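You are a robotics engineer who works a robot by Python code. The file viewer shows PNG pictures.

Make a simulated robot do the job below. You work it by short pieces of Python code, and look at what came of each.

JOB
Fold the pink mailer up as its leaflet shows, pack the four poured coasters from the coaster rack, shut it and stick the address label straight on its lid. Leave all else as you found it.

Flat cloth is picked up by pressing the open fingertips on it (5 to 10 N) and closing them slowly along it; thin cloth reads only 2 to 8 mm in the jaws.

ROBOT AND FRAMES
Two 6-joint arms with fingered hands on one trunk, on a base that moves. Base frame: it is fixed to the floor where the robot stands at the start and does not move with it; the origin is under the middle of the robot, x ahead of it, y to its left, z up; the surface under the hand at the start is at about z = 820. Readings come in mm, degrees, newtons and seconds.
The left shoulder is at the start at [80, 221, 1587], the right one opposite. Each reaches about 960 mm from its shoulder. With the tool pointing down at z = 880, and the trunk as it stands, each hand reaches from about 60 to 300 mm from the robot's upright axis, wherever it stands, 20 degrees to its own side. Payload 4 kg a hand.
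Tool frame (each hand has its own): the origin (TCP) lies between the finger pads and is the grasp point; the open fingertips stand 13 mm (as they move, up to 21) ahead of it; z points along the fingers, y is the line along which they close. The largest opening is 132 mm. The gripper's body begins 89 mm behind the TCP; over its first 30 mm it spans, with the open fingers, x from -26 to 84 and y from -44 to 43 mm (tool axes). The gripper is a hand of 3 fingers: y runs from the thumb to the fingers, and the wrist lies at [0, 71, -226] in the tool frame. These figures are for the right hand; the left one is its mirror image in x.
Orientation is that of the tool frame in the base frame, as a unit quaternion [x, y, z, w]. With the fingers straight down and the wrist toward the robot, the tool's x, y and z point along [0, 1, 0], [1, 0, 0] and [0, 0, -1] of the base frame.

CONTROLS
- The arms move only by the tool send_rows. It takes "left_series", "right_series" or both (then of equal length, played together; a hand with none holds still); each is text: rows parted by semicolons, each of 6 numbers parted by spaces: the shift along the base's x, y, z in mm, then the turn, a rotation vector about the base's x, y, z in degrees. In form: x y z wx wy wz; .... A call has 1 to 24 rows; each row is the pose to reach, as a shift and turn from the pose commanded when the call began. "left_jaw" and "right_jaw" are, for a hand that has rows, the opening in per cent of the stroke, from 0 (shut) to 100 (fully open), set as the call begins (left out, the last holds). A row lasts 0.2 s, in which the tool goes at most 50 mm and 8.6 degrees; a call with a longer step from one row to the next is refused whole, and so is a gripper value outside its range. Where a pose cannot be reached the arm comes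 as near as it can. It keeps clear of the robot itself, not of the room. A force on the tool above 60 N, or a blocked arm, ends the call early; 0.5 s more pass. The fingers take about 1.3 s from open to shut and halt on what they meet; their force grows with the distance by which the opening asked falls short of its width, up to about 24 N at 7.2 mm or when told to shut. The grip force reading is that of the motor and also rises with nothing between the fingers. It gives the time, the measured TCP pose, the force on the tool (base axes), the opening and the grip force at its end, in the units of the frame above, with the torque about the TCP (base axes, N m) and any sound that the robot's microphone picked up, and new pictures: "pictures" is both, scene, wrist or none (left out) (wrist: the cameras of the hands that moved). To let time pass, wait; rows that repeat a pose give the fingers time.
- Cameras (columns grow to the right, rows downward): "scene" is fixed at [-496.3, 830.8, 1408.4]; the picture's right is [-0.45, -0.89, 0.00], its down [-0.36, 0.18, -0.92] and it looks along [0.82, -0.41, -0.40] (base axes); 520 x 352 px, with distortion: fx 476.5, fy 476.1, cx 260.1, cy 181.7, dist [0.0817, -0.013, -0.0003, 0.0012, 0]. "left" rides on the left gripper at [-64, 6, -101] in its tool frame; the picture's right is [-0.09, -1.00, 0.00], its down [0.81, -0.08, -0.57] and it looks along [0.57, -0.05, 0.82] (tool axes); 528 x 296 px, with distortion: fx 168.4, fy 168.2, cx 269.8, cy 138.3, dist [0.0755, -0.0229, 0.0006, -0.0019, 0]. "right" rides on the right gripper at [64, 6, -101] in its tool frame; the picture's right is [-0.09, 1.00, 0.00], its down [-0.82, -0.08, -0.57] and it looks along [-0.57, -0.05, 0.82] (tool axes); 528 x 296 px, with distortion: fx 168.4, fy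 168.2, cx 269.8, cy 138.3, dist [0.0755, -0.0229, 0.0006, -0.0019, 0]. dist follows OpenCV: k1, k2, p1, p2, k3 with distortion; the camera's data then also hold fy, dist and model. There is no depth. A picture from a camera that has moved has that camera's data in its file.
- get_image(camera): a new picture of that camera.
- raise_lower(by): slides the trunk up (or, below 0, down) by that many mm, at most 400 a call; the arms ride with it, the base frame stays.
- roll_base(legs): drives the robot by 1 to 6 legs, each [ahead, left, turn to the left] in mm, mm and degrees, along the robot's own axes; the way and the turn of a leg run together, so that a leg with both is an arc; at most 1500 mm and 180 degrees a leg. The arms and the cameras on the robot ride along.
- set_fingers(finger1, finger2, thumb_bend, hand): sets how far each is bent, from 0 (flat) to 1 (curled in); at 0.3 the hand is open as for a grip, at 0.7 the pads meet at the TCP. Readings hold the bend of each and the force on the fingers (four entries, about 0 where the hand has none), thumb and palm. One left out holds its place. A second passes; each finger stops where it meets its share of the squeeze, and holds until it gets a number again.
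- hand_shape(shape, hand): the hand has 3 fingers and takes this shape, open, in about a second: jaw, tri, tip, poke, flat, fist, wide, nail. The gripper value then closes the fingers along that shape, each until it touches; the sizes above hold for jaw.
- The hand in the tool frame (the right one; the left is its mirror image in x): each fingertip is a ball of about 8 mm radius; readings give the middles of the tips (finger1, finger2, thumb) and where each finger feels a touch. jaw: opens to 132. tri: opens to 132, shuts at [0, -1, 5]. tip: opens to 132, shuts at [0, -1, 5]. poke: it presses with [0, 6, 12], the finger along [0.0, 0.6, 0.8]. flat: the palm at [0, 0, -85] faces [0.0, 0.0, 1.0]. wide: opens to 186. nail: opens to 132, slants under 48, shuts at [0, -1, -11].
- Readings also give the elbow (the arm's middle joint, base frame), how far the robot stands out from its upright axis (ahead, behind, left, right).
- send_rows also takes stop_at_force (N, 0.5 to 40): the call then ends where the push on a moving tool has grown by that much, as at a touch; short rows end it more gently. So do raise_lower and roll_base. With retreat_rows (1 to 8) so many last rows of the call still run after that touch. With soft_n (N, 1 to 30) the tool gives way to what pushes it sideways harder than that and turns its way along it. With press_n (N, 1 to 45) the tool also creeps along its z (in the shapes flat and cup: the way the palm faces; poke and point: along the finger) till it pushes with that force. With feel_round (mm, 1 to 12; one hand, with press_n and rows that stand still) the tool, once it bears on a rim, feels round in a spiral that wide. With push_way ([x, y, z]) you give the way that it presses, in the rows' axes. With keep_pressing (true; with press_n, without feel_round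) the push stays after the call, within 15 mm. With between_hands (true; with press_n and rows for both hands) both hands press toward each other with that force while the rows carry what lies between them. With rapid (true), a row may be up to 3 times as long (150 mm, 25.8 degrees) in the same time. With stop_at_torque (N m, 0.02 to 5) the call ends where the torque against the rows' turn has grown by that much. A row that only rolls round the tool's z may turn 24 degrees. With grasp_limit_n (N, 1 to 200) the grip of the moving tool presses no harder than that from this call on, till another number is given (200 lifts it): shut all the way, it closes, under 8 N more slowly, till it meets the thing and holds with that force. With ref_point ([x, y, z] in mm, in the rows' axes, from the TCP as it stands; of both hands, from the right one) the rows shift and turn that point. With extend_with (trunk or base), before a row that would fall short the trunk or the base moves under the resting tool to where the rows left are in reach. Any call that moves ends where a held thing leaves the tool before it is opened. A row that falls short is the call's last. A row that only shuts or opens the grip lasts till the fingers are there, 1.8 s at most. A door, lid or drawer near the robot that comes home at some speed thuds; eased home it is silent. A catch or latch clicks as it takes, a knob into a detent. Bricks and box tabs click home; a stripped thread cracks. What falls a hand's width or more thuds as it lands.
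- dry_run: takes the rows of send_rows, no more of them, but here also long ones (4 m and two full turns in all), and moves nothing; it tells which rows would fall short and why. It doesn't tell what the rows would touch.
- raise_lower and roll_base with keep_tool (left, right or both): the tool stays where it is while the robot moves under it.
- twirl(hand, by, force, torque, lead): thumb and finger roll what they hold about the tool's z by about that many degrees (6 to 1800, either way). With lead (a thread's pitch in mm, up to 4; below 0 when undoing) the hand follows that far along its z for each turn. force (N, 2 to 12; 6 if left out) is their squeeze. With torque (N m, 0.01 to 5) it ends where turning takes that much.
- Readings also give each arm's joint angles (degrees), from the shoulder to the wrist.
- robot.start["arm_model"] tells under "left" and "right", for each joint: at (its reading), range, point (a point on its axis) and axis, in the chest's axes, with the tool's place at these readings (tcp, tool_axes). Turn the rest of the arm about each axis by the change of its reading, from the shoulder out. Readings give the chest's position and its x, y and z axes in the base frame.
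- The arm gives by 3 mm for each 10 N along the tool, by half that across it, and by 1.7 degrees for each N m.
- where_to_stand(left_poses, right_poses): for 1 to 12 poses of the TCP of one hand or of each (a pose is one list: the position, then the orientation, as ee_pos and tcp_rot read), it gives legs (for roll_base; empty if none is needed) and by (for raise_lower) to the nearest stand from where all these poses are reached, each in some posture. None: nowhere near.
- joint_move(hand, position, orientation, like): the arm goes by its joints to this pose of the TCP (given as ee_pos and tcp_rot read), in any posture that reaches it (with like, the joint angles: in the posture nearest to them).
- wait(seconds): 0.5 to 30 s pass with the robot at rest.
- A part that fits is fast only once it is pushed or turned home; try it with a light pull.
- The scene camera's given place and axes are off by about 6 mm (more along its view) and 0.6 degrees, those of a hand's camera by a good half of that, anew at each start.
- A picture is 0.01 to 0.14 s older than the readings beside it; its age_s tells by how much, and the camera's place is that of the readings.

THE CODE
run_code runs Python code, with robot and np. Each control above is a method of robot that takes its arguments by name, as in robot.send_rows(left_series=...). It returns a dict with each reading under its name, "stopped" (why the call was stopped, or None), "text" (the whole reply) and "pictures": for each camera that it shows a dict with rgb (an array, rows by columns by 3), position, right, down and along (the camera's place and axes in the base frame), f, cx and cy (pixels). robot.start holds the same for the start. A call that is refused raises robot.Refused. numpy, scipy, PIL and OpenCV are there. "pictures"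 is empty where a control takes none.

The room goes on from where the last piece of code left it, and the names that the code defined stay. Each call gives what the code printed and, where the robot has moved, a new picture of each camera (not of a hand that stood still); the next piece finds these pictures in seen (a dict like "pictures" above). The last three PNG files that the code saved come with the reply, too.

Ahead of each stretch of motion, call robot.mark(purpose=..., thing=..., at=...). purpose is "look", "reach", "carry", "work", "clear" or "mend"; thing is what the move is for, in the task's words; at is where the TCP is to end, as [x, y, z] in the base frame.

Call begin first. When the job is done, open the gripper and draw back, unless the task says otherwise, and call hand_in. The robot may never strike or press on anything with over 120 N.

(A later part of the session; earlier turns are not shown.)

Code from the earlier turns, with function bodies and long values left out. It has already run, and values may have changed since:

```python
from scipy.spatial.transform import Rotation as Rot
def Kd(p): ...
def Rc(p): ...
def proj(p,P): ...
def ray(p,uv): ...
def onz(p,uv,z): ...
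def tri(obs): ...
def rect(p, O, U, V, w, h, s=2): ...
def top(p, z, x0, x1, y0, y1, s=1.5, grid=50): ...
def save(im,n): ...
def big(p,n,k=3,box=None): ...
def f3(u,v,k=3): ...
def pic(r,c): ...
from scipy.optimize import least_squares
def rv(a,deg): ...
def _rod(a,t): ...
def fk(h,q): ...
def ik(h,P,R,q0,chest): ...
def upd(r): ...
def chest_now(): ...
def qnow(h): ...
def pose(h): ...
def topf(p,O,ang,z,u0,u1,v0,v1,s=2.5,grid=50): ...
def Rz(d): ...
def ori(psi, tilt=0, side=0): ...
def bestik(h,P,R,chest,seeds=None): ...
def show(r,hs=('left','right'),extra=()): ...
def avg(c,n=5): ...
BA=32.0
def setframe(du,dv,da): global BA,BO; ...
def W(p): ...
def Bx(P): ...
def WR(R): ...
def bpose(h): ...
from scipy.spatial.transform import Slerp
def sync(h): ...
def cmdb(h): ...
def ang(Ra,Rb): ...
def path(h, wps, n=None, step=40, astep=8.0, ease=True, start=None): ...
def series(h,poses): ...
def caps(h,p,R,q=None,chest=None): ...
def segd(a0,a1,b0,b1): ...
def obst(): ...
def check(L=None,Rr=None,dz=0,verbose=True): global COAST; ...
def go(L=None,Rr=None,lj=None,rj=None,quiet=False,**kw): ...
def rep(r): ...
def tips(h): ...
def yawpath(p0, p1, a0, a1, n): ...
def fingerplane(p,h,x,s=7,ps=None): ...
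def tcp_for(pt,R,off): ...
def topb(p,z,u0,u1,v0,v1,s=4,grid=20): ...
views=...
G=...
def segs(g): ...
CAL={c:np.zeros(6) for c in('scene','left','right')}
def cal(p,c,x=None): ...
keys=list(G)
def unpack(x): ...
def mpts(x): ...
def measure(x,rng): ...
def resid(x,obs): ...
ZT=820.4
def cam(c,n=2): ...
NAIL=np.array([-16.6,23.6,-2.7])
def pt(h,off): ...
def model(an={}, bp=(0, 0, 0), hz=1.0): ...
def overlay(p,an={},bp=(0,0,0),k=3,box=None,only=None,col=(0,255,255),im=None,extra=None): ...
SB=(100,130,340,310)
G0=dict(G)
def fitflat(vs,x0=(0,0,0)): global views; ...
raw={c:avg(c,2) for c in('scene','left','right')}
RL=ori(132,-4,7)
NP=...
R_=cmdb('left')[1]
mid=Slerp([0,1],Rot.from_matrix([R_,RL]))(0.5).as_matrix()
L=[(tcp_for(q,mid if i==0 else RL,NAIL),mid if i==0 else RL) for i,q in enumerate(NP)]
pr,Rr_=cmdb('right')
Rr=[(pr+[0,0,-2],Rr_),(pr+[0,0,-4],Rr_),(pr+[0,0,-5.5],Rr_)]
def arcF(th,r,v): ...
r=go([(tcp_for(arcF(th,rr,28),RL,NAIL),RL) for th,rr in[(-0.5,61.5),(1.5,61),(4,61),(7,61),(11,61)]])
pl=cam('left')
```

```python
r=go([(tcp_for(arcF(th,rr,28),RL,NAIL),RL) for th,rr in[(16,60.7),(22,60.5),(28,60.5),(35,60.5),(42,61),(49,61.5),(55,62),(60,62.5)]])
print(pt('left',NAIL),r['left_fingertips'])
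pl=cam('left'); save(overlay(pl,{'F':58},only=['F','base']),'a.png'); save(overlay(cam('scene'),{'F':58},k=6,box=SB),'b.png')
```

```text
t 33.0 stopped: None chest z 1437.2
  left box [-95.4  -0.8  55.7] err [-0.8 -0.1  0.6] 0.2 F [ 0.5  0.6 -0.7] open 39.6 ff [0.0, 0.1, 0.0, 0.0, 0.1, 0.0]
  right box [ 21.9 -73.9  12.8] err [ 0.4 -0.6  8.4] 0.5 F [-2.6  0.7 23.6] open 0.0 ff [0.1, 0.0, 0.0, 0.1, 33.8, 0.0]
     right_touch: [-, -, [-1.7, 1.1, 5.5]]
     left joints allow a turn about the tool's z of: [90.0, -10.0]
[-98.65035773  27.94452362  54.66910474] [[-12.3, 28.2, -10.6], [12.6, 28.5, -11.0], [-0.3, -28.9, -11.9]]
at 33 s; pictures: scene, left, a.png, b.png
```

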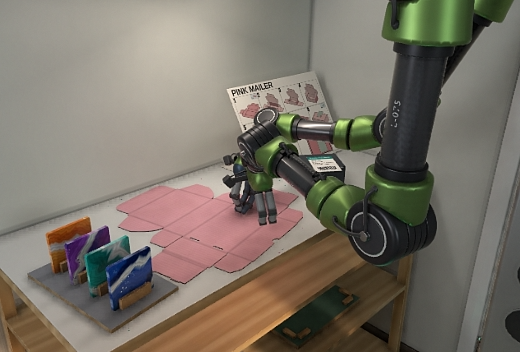

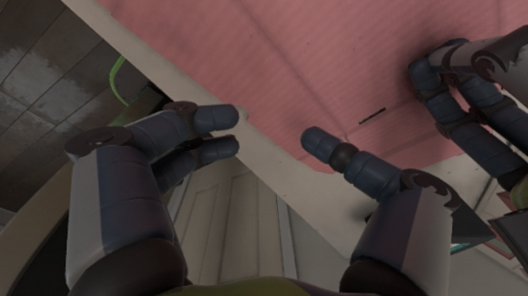

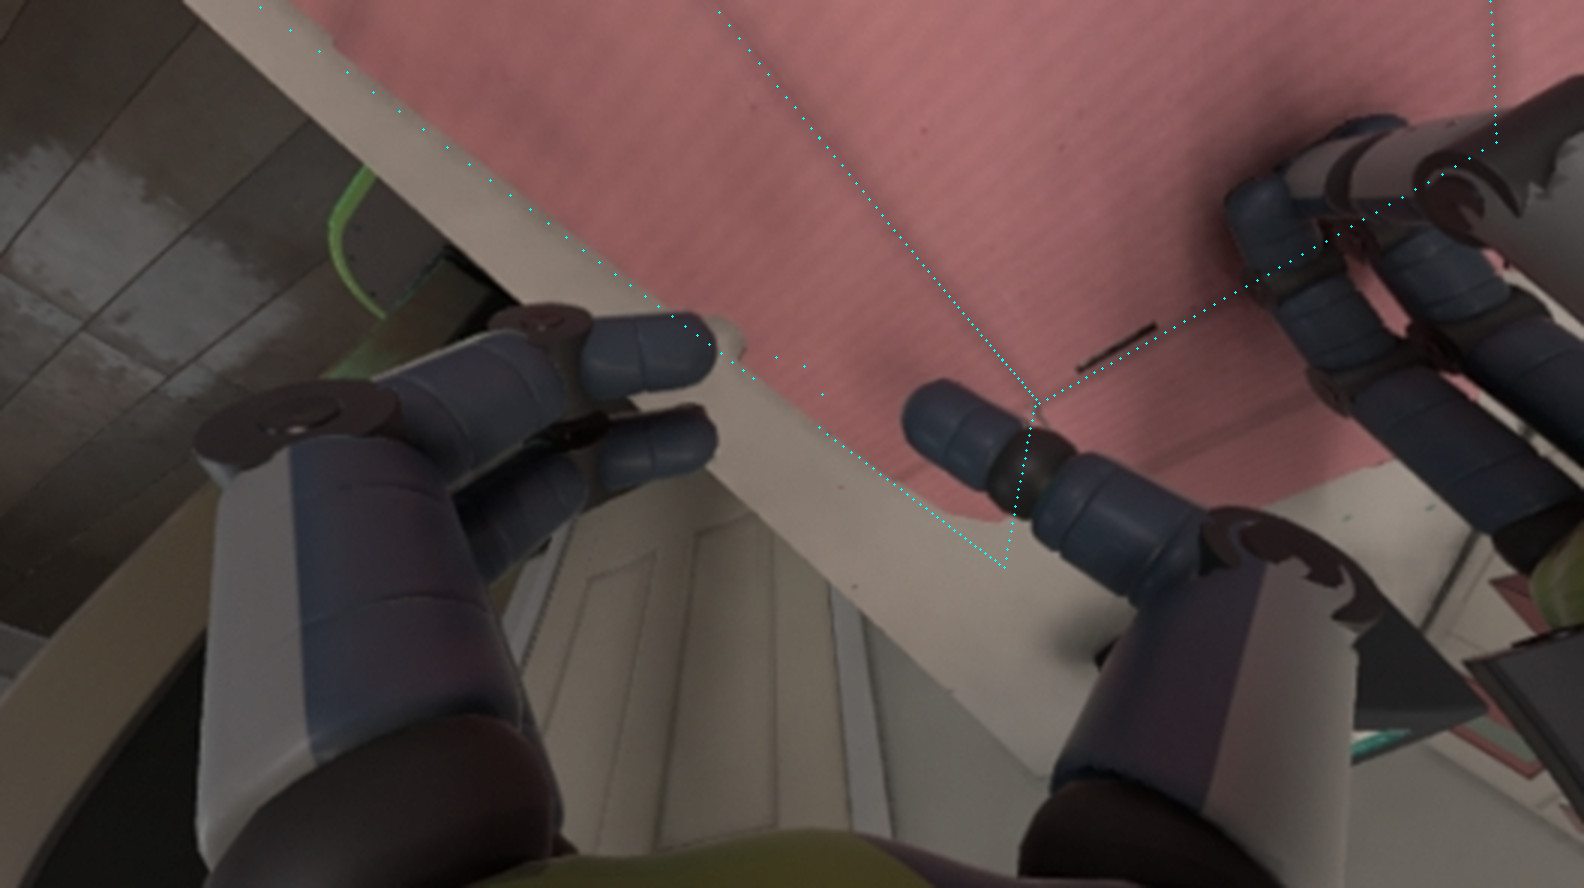

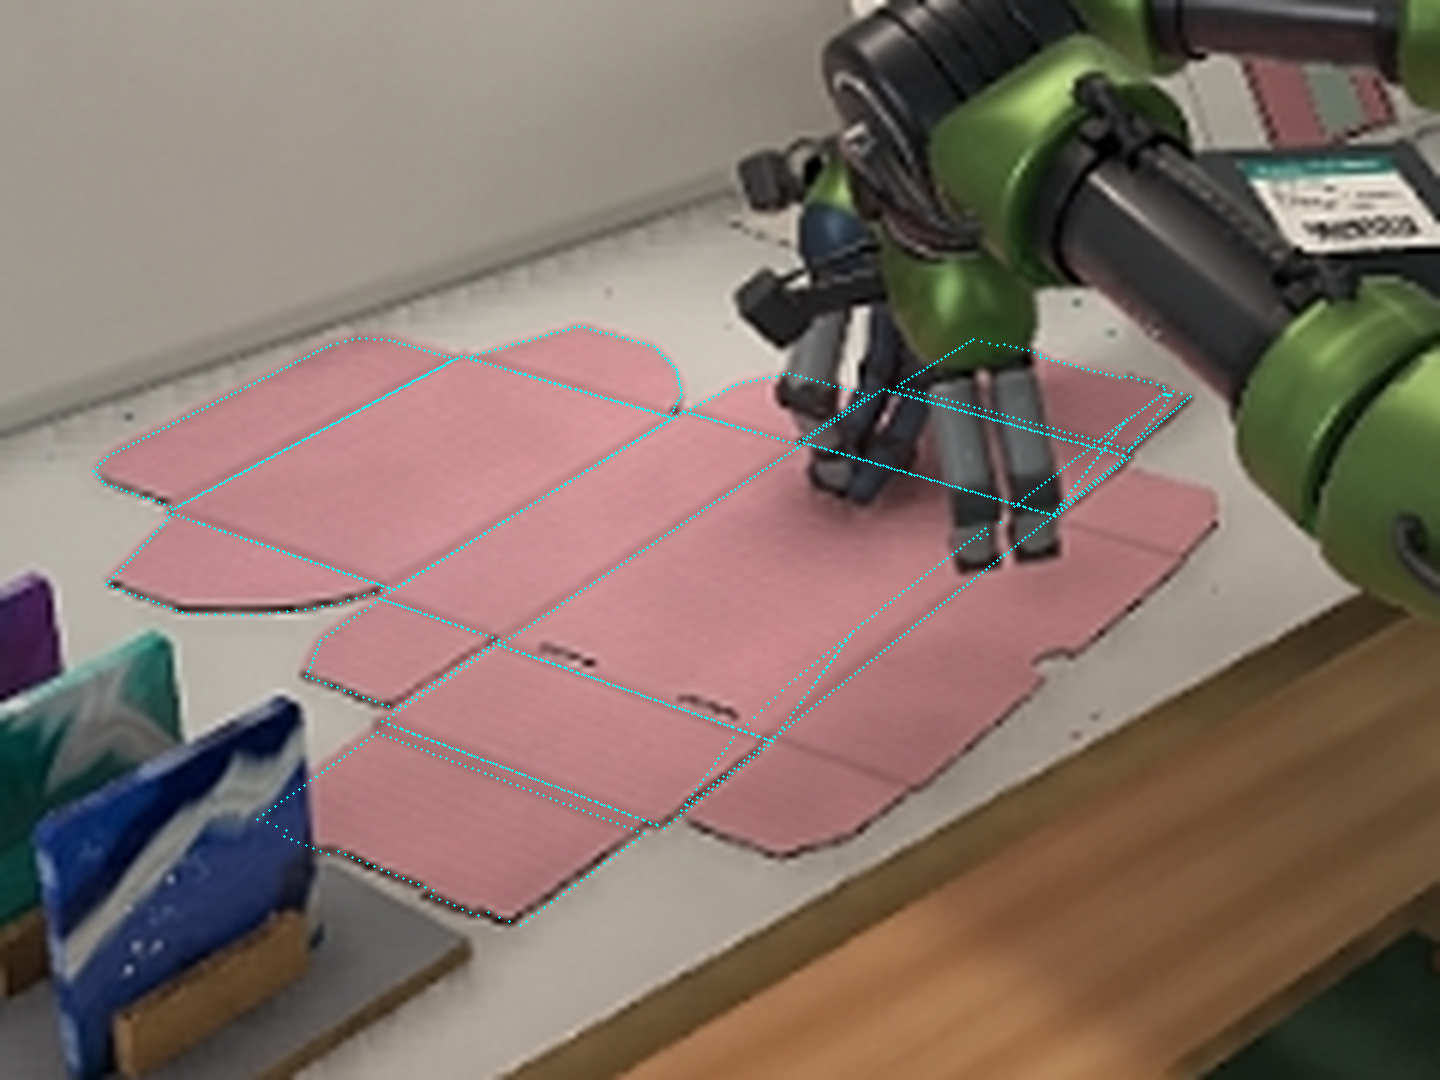

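```python
nW=np.array([np.cos(np.radians(18.45)),np.sin(np.radians(18.45)),0])
e=onz(pl,[f3(185,2),f3(500,285),f3(760,520)],ZT); print(e@nW, np.round([Bx(q) for q in e],1))
robot.mark(purpose='mend',thing='pink mailer, to the table edge',at=list(W([-18,-74,13])))
pr,Rr_=cmdb('right')
Rr=[(pr+[0,0,4],Rr_)]+[(pr+[-d,0,4],Rr_) for d in(3,9,17,25,33,39,42,42)]
BALL=np.array([-12,28.2,-11.])
RH=ori(138,-32,0)
L=path('left',[(tcp_for((-175,70,50),ori(136,-20,3),BALL),ori(136,-20,3)),(tcp_for((-198,85,15),RH,BALL),RH)],n=9)
res=check(L,Rr)
r=go(L,Rr)
raw={c:avg(c,2) for c in('scene','left','right')}
b=fitflat(list(raw.items()),(-38,0,0))
save(overlay(cal(raw['left'],'left'),bp=b),'a.png'); save(overlay(cal(raw['scene'],'scene'),bp=b,k=6,box=SB),'b.png')
```

```text
[406.37152438 405.23939976 403.10858282] [[-147.3  131.4    0. ]
 [-165.    58.7    0. ]
 [-198.9  -81.2    0. ]]
{'left margin': (19.3, (0, 7)), 'right margin': (32.4, (7, 6))}
  end q {'left': [-14.0, -35.0, 112.0, 75.0, -25.0, 99.0], 'right': [-6.0, 11.0, 77.0, 55.0, -83.0, 93.0]}
t 35.3 stopped: None chest z 1436.0
  left box [-186.4   57.5   21.9] err [-2.5  1.3  1.3] 0.2 F [-0.5  0.2 -0.2] open 39.6 ff [0.0, 0.1, 0.0, 0.0, 0.0, 0.1]
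  right box [-18.  -73.4  14.7] err [ 2.6 -0.1  6.3] 0.4 F [ 4.3  1.3 11.1] open 0.0 ff [0.1, 0.0, 0.1, 0.0, 0.0, 0.0]
     left joints allow a turn about the tool's z of: [330.0, -10.0]
     right joints allow a turn about the tool's z of: [60.0, -60.0]
fit [-36.68  -3.19  -0.13] 198 0.45
at 35 s; pictures: scene, right, left, a.png, b.png
```

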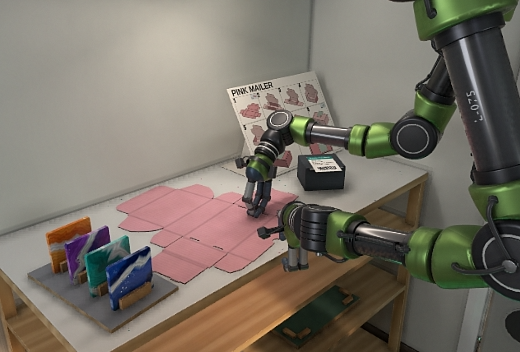

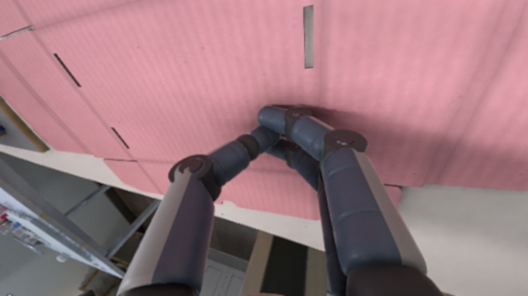

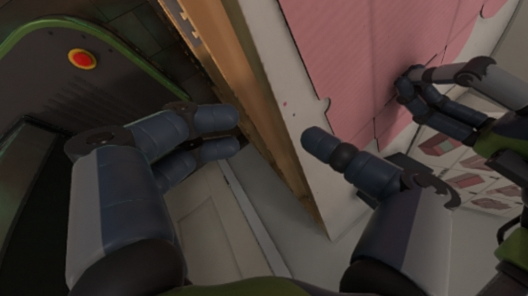

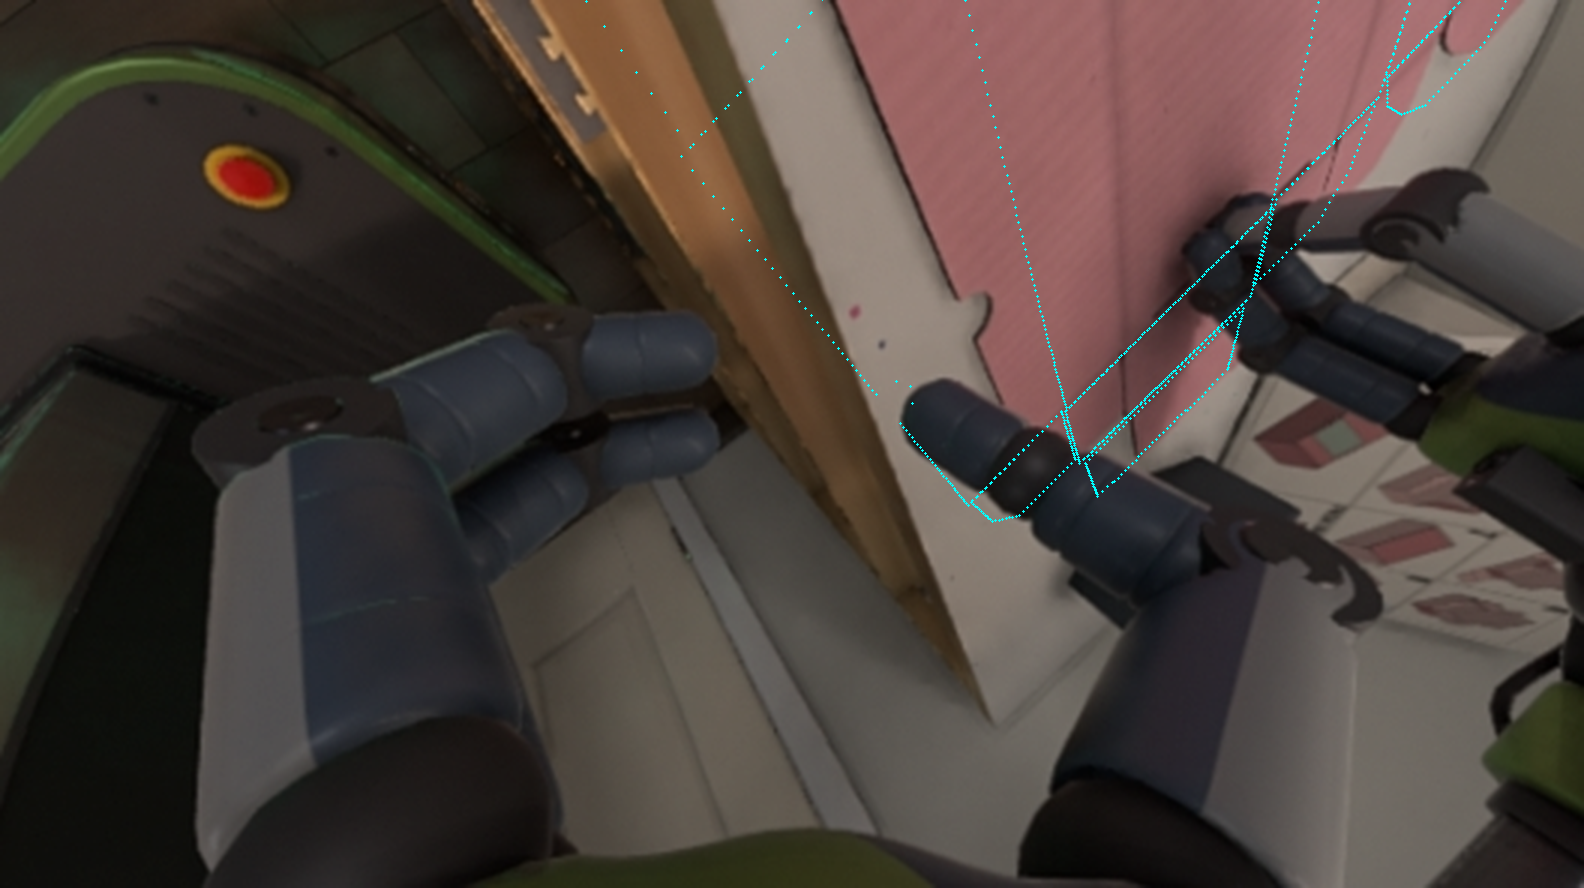

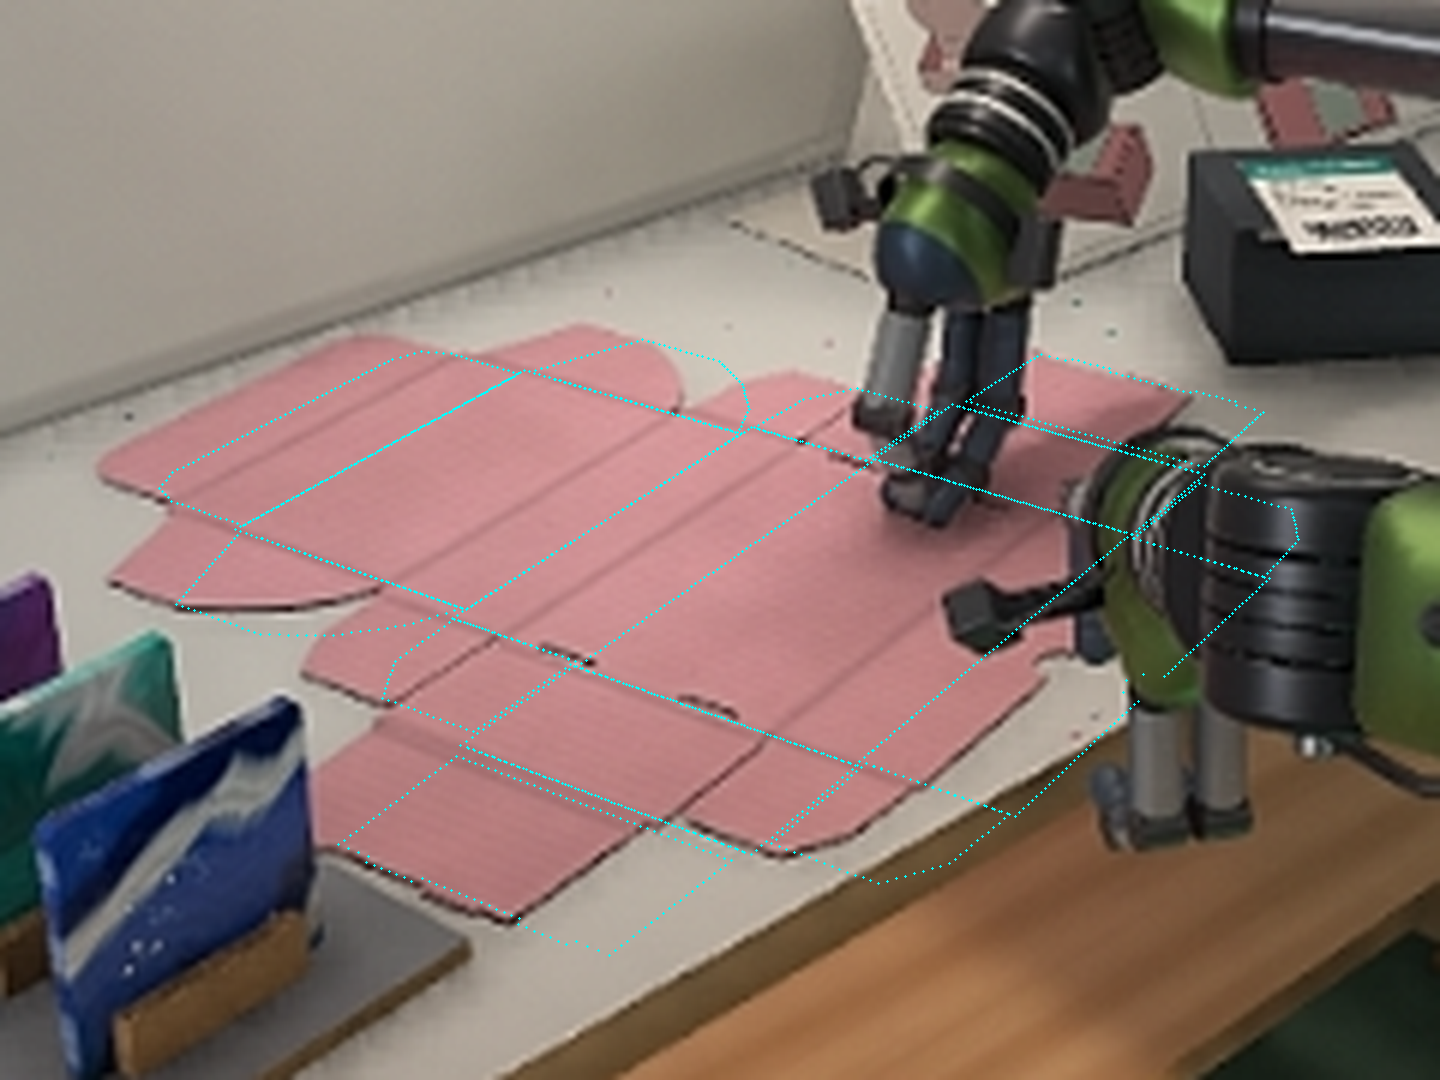

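```python
b=fitflat(list(raw.items()),(0,0,0)); setframe(*b)
sync('right')
THO=np.array([0.3,-74.1,3.5])
RT=ori(-90,15)
p0,R_=cmdb('right')
Rr=path('right',[(p0+[3,-3,22],R_),(tcp_for((20,-50,45),ori(-92,2),THO),ori(-92,2)),(tcp_for((25,-50,20),RT,THO),RT)],n=8)
Rr+=[(tcp_for((25,-50,z),RT,THO),RT) for z in(14,11)]
res=check(None,Rr)
r=go(None,Rr,rj=100); print(tips('right'))
```

```text
fit [ 1.27 -1.58 -0.49] 413 0.32
{'left margin': (31.2, (0, 2)), 'right margin': (22.9, (4, 6))}
  end q {'left': [-14.0, -35.0, 112.0, 74.0, -25.0, 99.0], 'right': [-13.0, 21.0, 74.0, 25.0, -90.0, 102.0]}
t 37.7 stopped: None chest z 1437.5
  left box [-188.6   56.5   21.1] err [-3.   0.3  0.5] 0.1 F [-0.2 -0.5  0.3] open 39.6 ff [0.0, 0.0, 0.1, 0.0, 0.0, 0.0]
  right box [  20.7 -120.7   32.6] err [-4. -0. -1.] 1.0 F [-1.8 -3.4 11.4] open 131.7 ff [0.0, 0.0, 0.1, 0.0, 11.7, 0.0]
     right_touch: [-, -, [2.0, -83.3, 9.9]]
     right joints allow a turn about the tool's z of: [60.0, -50.0]
[[  32.74086431 -194.32479268   45.55718754]
 [   9.24002557 -193.86593615   45.56256329]
 [  20.39278751  -49.62620544   10.94730673]]
at 38 s; pictures: scene, right
```

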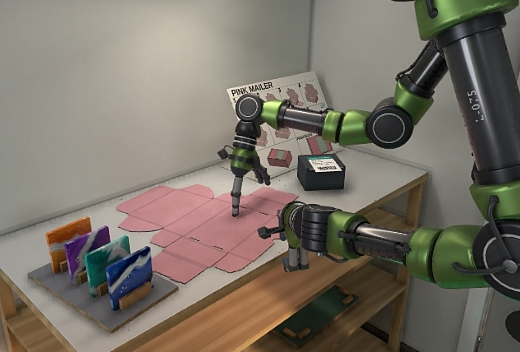

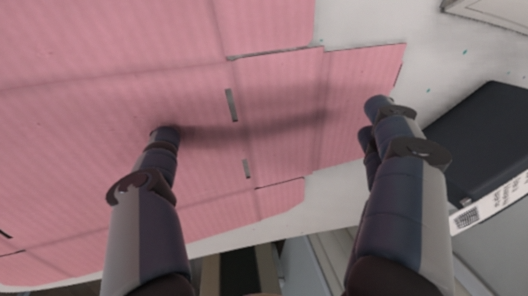

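```python
RT=ori(-90,1.2)
Rr=[(tcp_for((24,-50,10),ori(-90,8),THO),ori(-90,8)),(tcp_for((24,-50,9),RT,THO),RT)]+[(tcp_for((24-d,-50,8.5),RT,THO),RT) for d in(2,8,16,24,32,38,42,42)]
res=check(None,Rr)
r=go(None,Rr); print(tips('right'))
raw={c:avg(c,2) for c in('scene','left','right')}
b=fitflat(list(raw.items()),(-38,0,0))
save(overlay(cal(raw['left'],'left'),bp=b),'a.png'); save(overlay(cal(raw['scene'],'scene'),bp=b,k=6,box=SB),'b.png')
```

```text
{'left margin': (31.2, (0, 2)), 'right margin': (25.2, (9, 6))}
  end q {'left': [-14.0, -35.0, 112.0, 75.0, -24.0, 99.0], 'right': [-7.0, 12.0, 81.0, 39.0, -90.0, 95.0]}
t 40.2 stopped: None chest z 1437.2
  left box [-187.2   58.2   21.2] err [-1.5  2.   0.6] 0.2 F [-0.7 -0.5  0.6] open 39.6 ff [0.1, 0.0, 0.0, 0.0, 0.1, 0.1]
  right box [ -17.4 -122.3   13.5] err [ 0.9  1.7 -0.1] 0.6 F [ 6.5  1.7 12.8] open 131.9 ff [1.7, 1.7, 0.0, 0.0, 9.2, 0.0]
     right_touch: [[10.8, 75.9, 11.7], [-12.2, 73.6, 12.2], [-0.2, -76.4, 9.9]]
     right joints allow a turn about the tool's z of: [70.0, -50.0]
[[  -5.92923701 -197.54908395    9.58046036]
 [ -29.72985582 -197.94918285    9.11092332]
 [ -16.86029573  -44.9902113     9.53216703]]
fit [-37.43   1.2    0.9 ] 199 0.52
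at 40 s; pictures: scene, right, a.png, b.png
```

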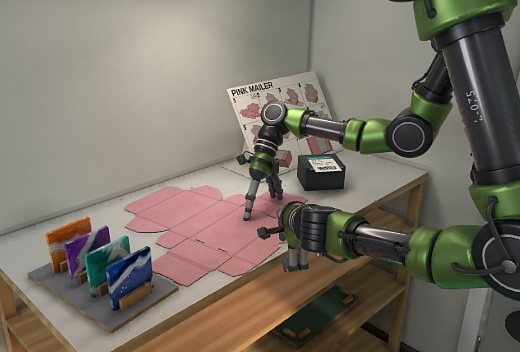

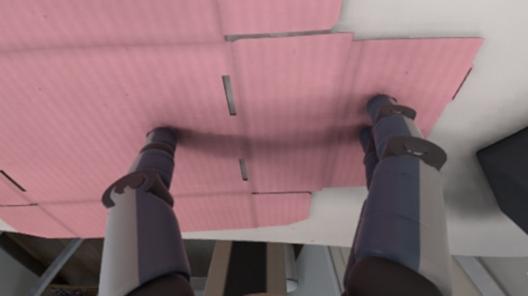

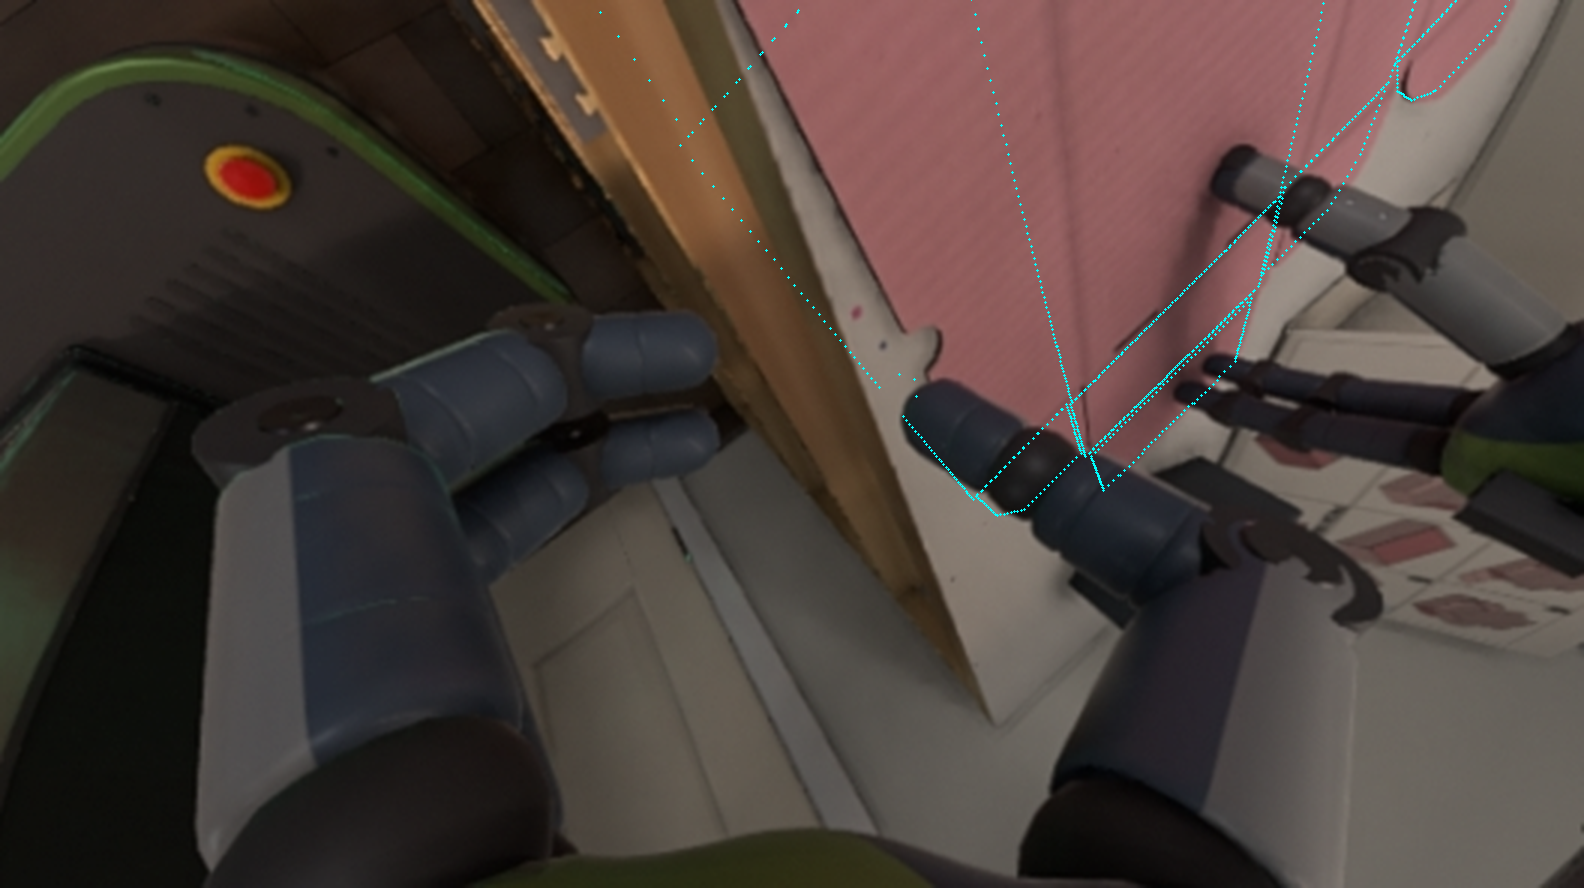

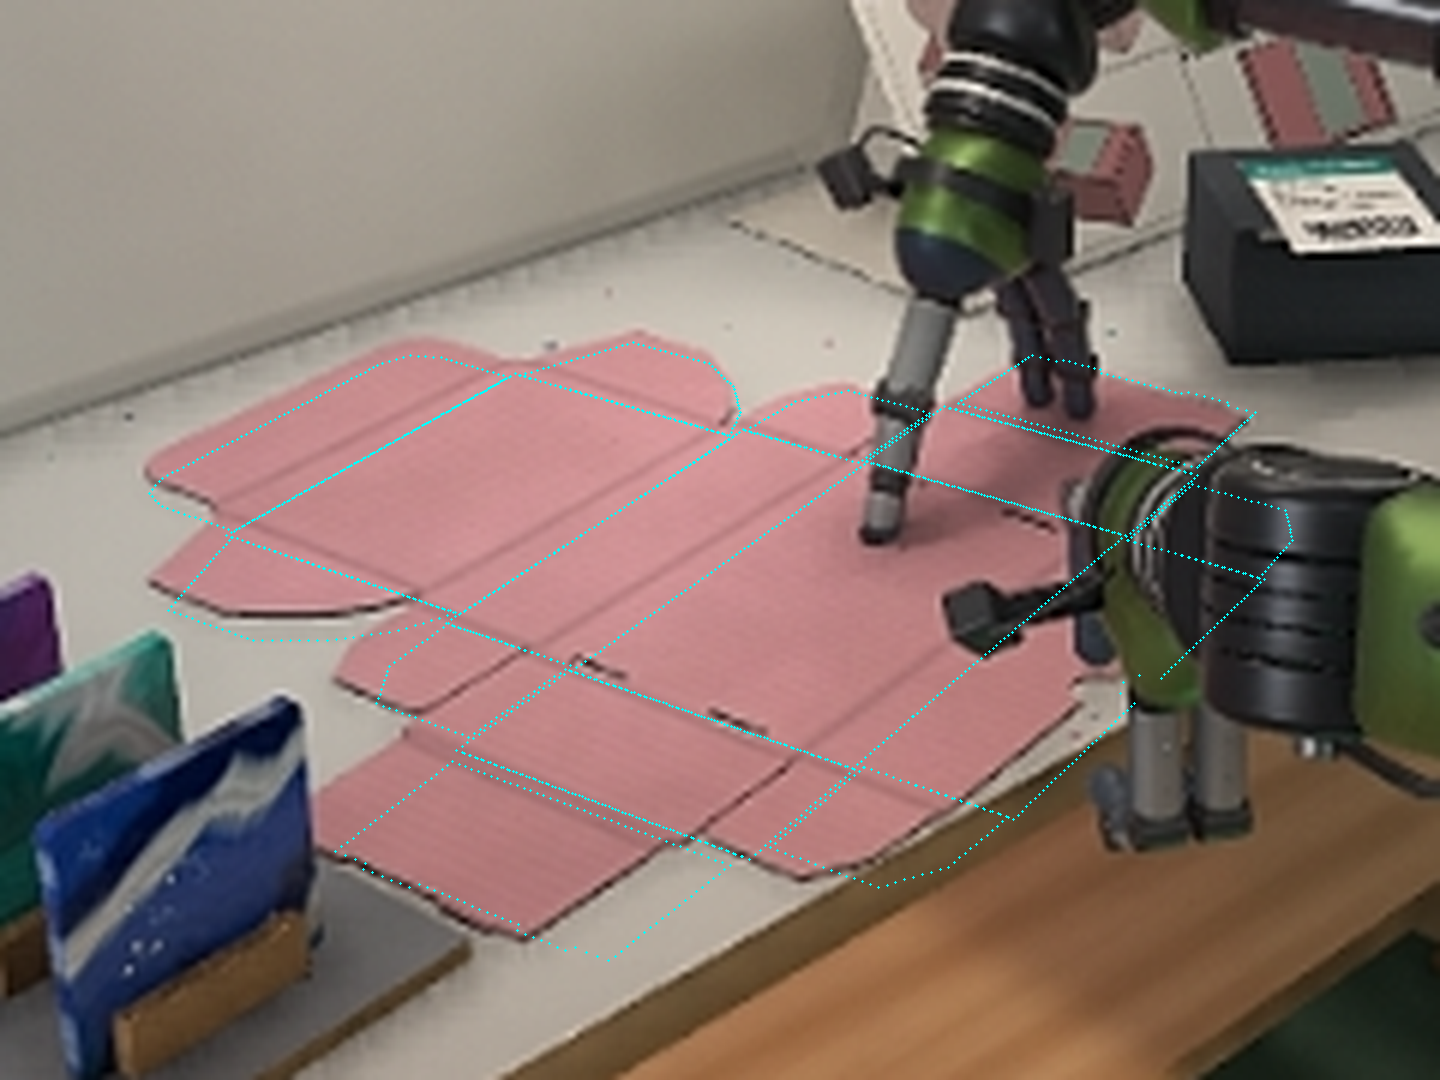

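```python
b=fitflat([('scene',raw['scene'])],(-18,3,-3.5))
b=fitflat(list(raw.items()),b)
save(overlay(cal(raw['right'],'right'),bp=b),'a.png'); save(overlay(cal(raw['scene'],'scene'),bp=b,k=6,box=SB),'b.png')
print([ (round(float(np.interp(0,[0,1],[0,1])),1)) ])
def edge_u(v): # table edge in the box frame
    a=W([0,v,0])@nW; return (404-a)/((Rz(BA)@[1,0,0])@nW)
print(edge_u(0),edge_u(100),BA)
```

```text
fit [-21.86   4.89  -2.7 ] 247 0.15
fit [-21.46   4.77  -2.7 ] 424 0.22
[0.0]
-180.84412479331598 -159.0545081341516 30.742391960789526
at 40 s; pictures: a.png, b.png
```

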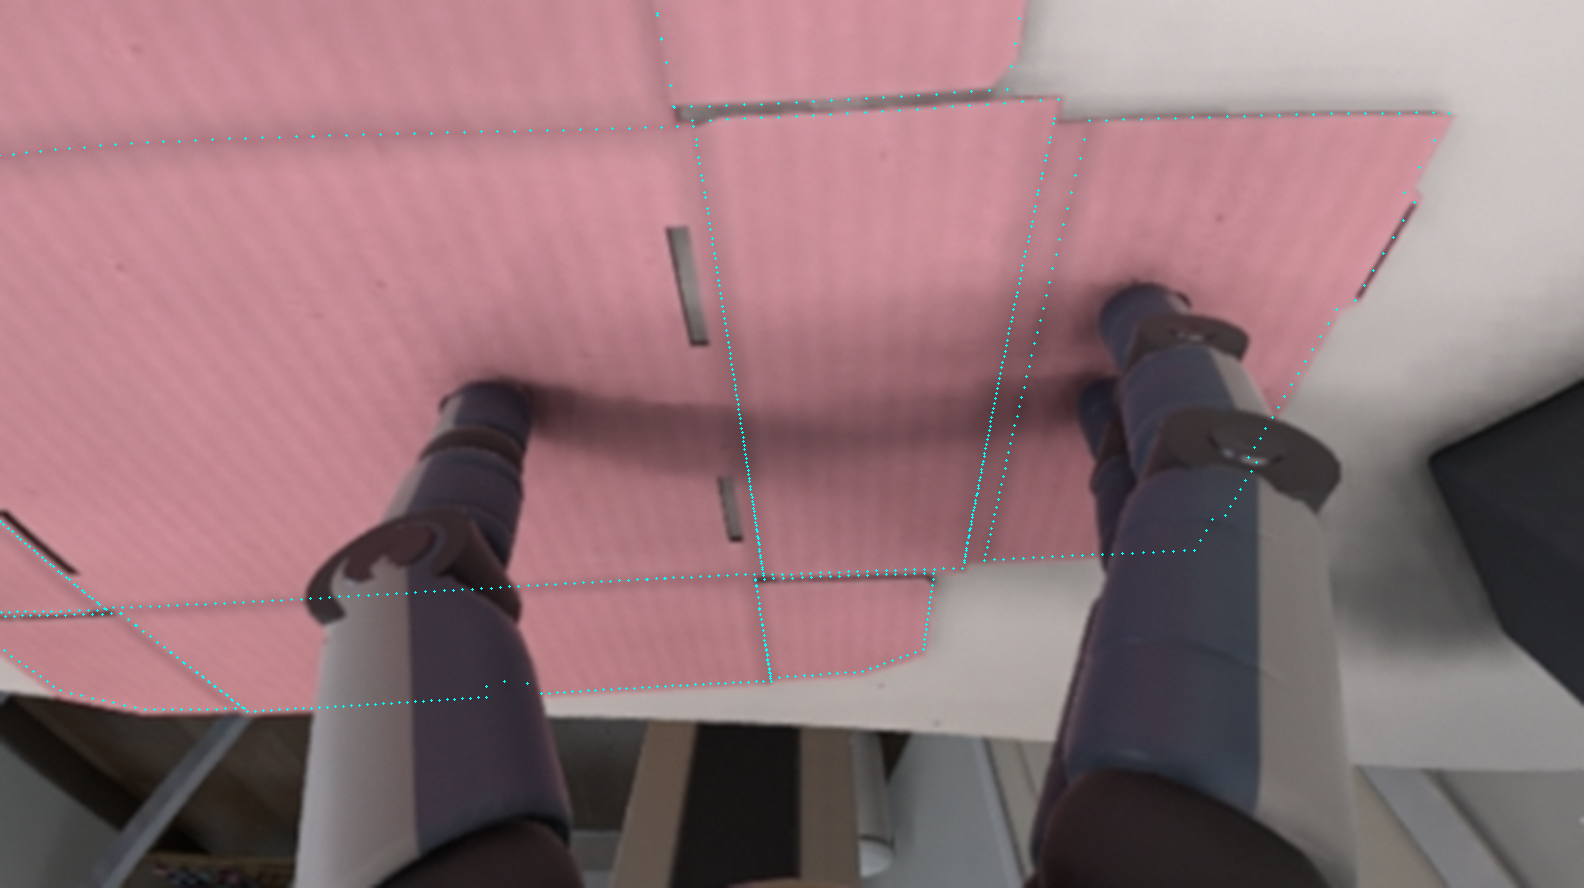

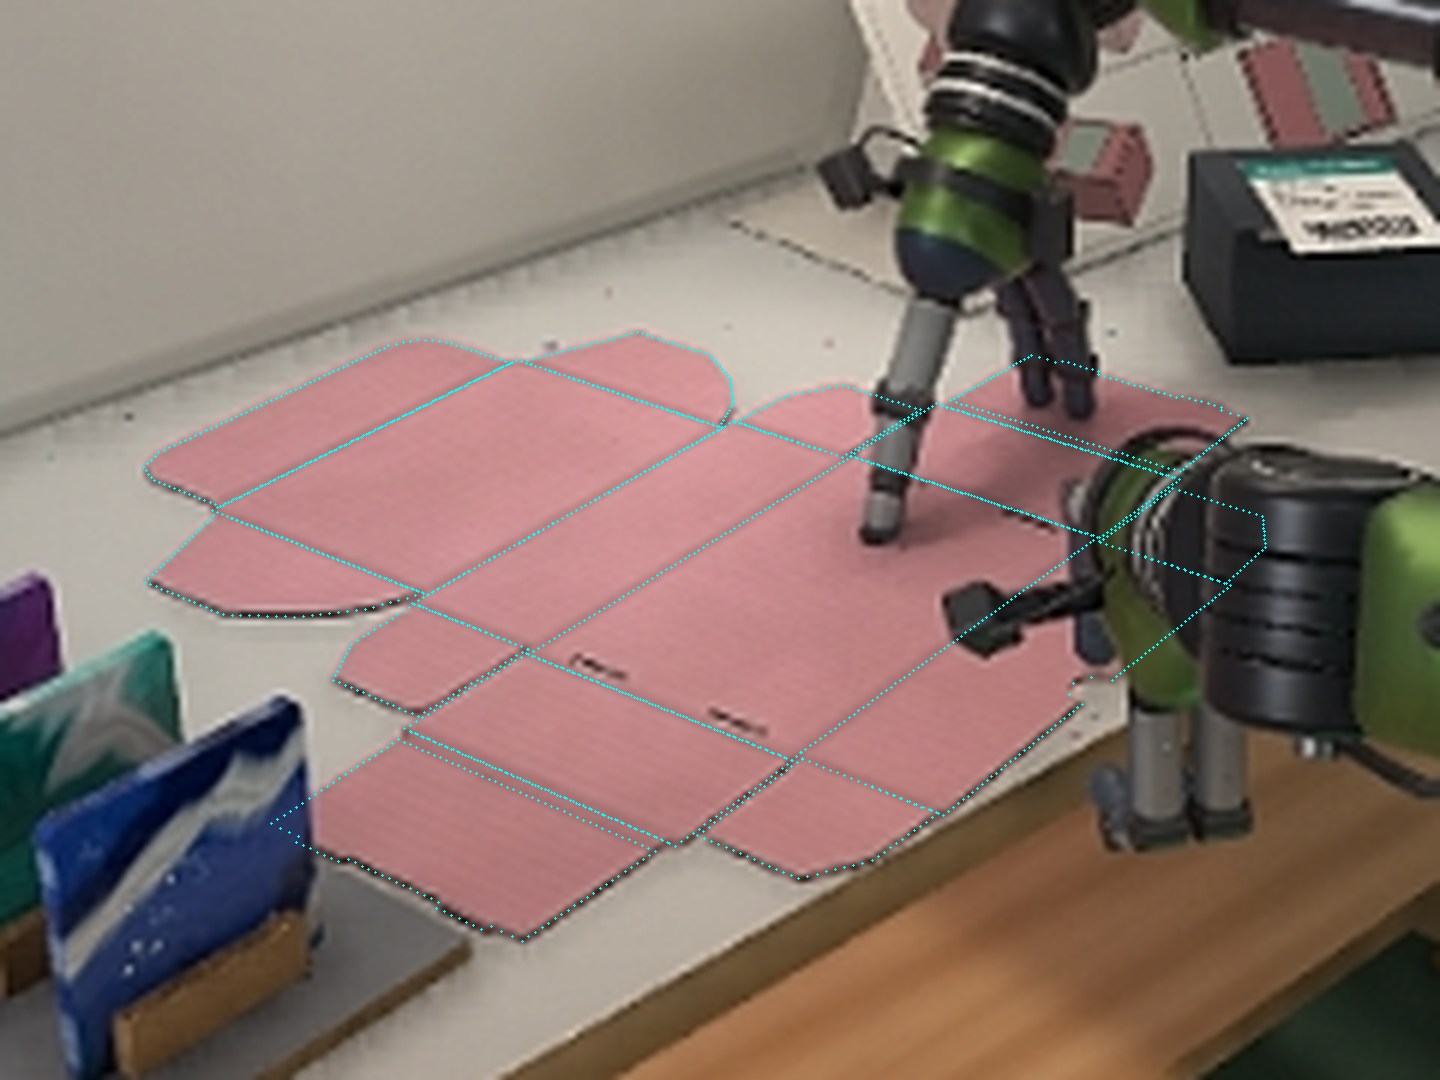

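```python
b0=b.copy()
Rr=[]
for t in(0.15,0.4,0.65,0.85,1,1):
    R_=ori(-90+3.5*t,0.3); Rr.append((tcp_for((-18-32*t,-50-3*t,8.7),R_,THO),R_))
r=go(None,Rr); print(tips('right'))
raw={c:avg(c,2) for c in('scene','left','right')}
b=fitflat([('scene',raw['scene'])],b0+[-26,-2,1.5]); b=fitflat(list(raw.items()),b)
save(overlay(cal(raw['left'],'left'),bp=b),'a.png'); save(overlay(cal(raw['scene'],'scene'),bp=b,k=6,box=SB),'b.png')
```

```text
t 42.0 stopped: None chest z 1437.2
  left box [-187.3   58.2   21.3] err [-1.6  2.   0.7] 0.1 F [ 0.9 -0.2 -0.3] open 39.6 ff [0.0, 0.0, 0.0, 0.0, 0.0, 0.1]
  right box [ -43.8 -126.2   12.3] err [ 2.   0.8 -0.3] 0.5 F [ 6.2  1.7 17.3] open 131.2 ff [1.8, 6.7, 0.0, 0.1, 9.2, 0.0]
     right_touch: [[11.5, 72.8, 11.8], [-11.5, 75.2, 12.3], [0.3, -72.9, 11.0]]
     right joints allow a turn about the tool's z of: [70.0, -40.0]
[[ -27.67471128 -198.06278839    7.22859856]
 [ -52.39221065 -200.19812377    6.50363804]
 [ -47.29910907  -53.11047805    6.43440742]]
fit [-50.98   3.58  -3.07] 141 0.2
fit [-52.06   0.49  -2.83] 258 0.42
at 42 s; pictures: scene, right, a.png, b.png
```

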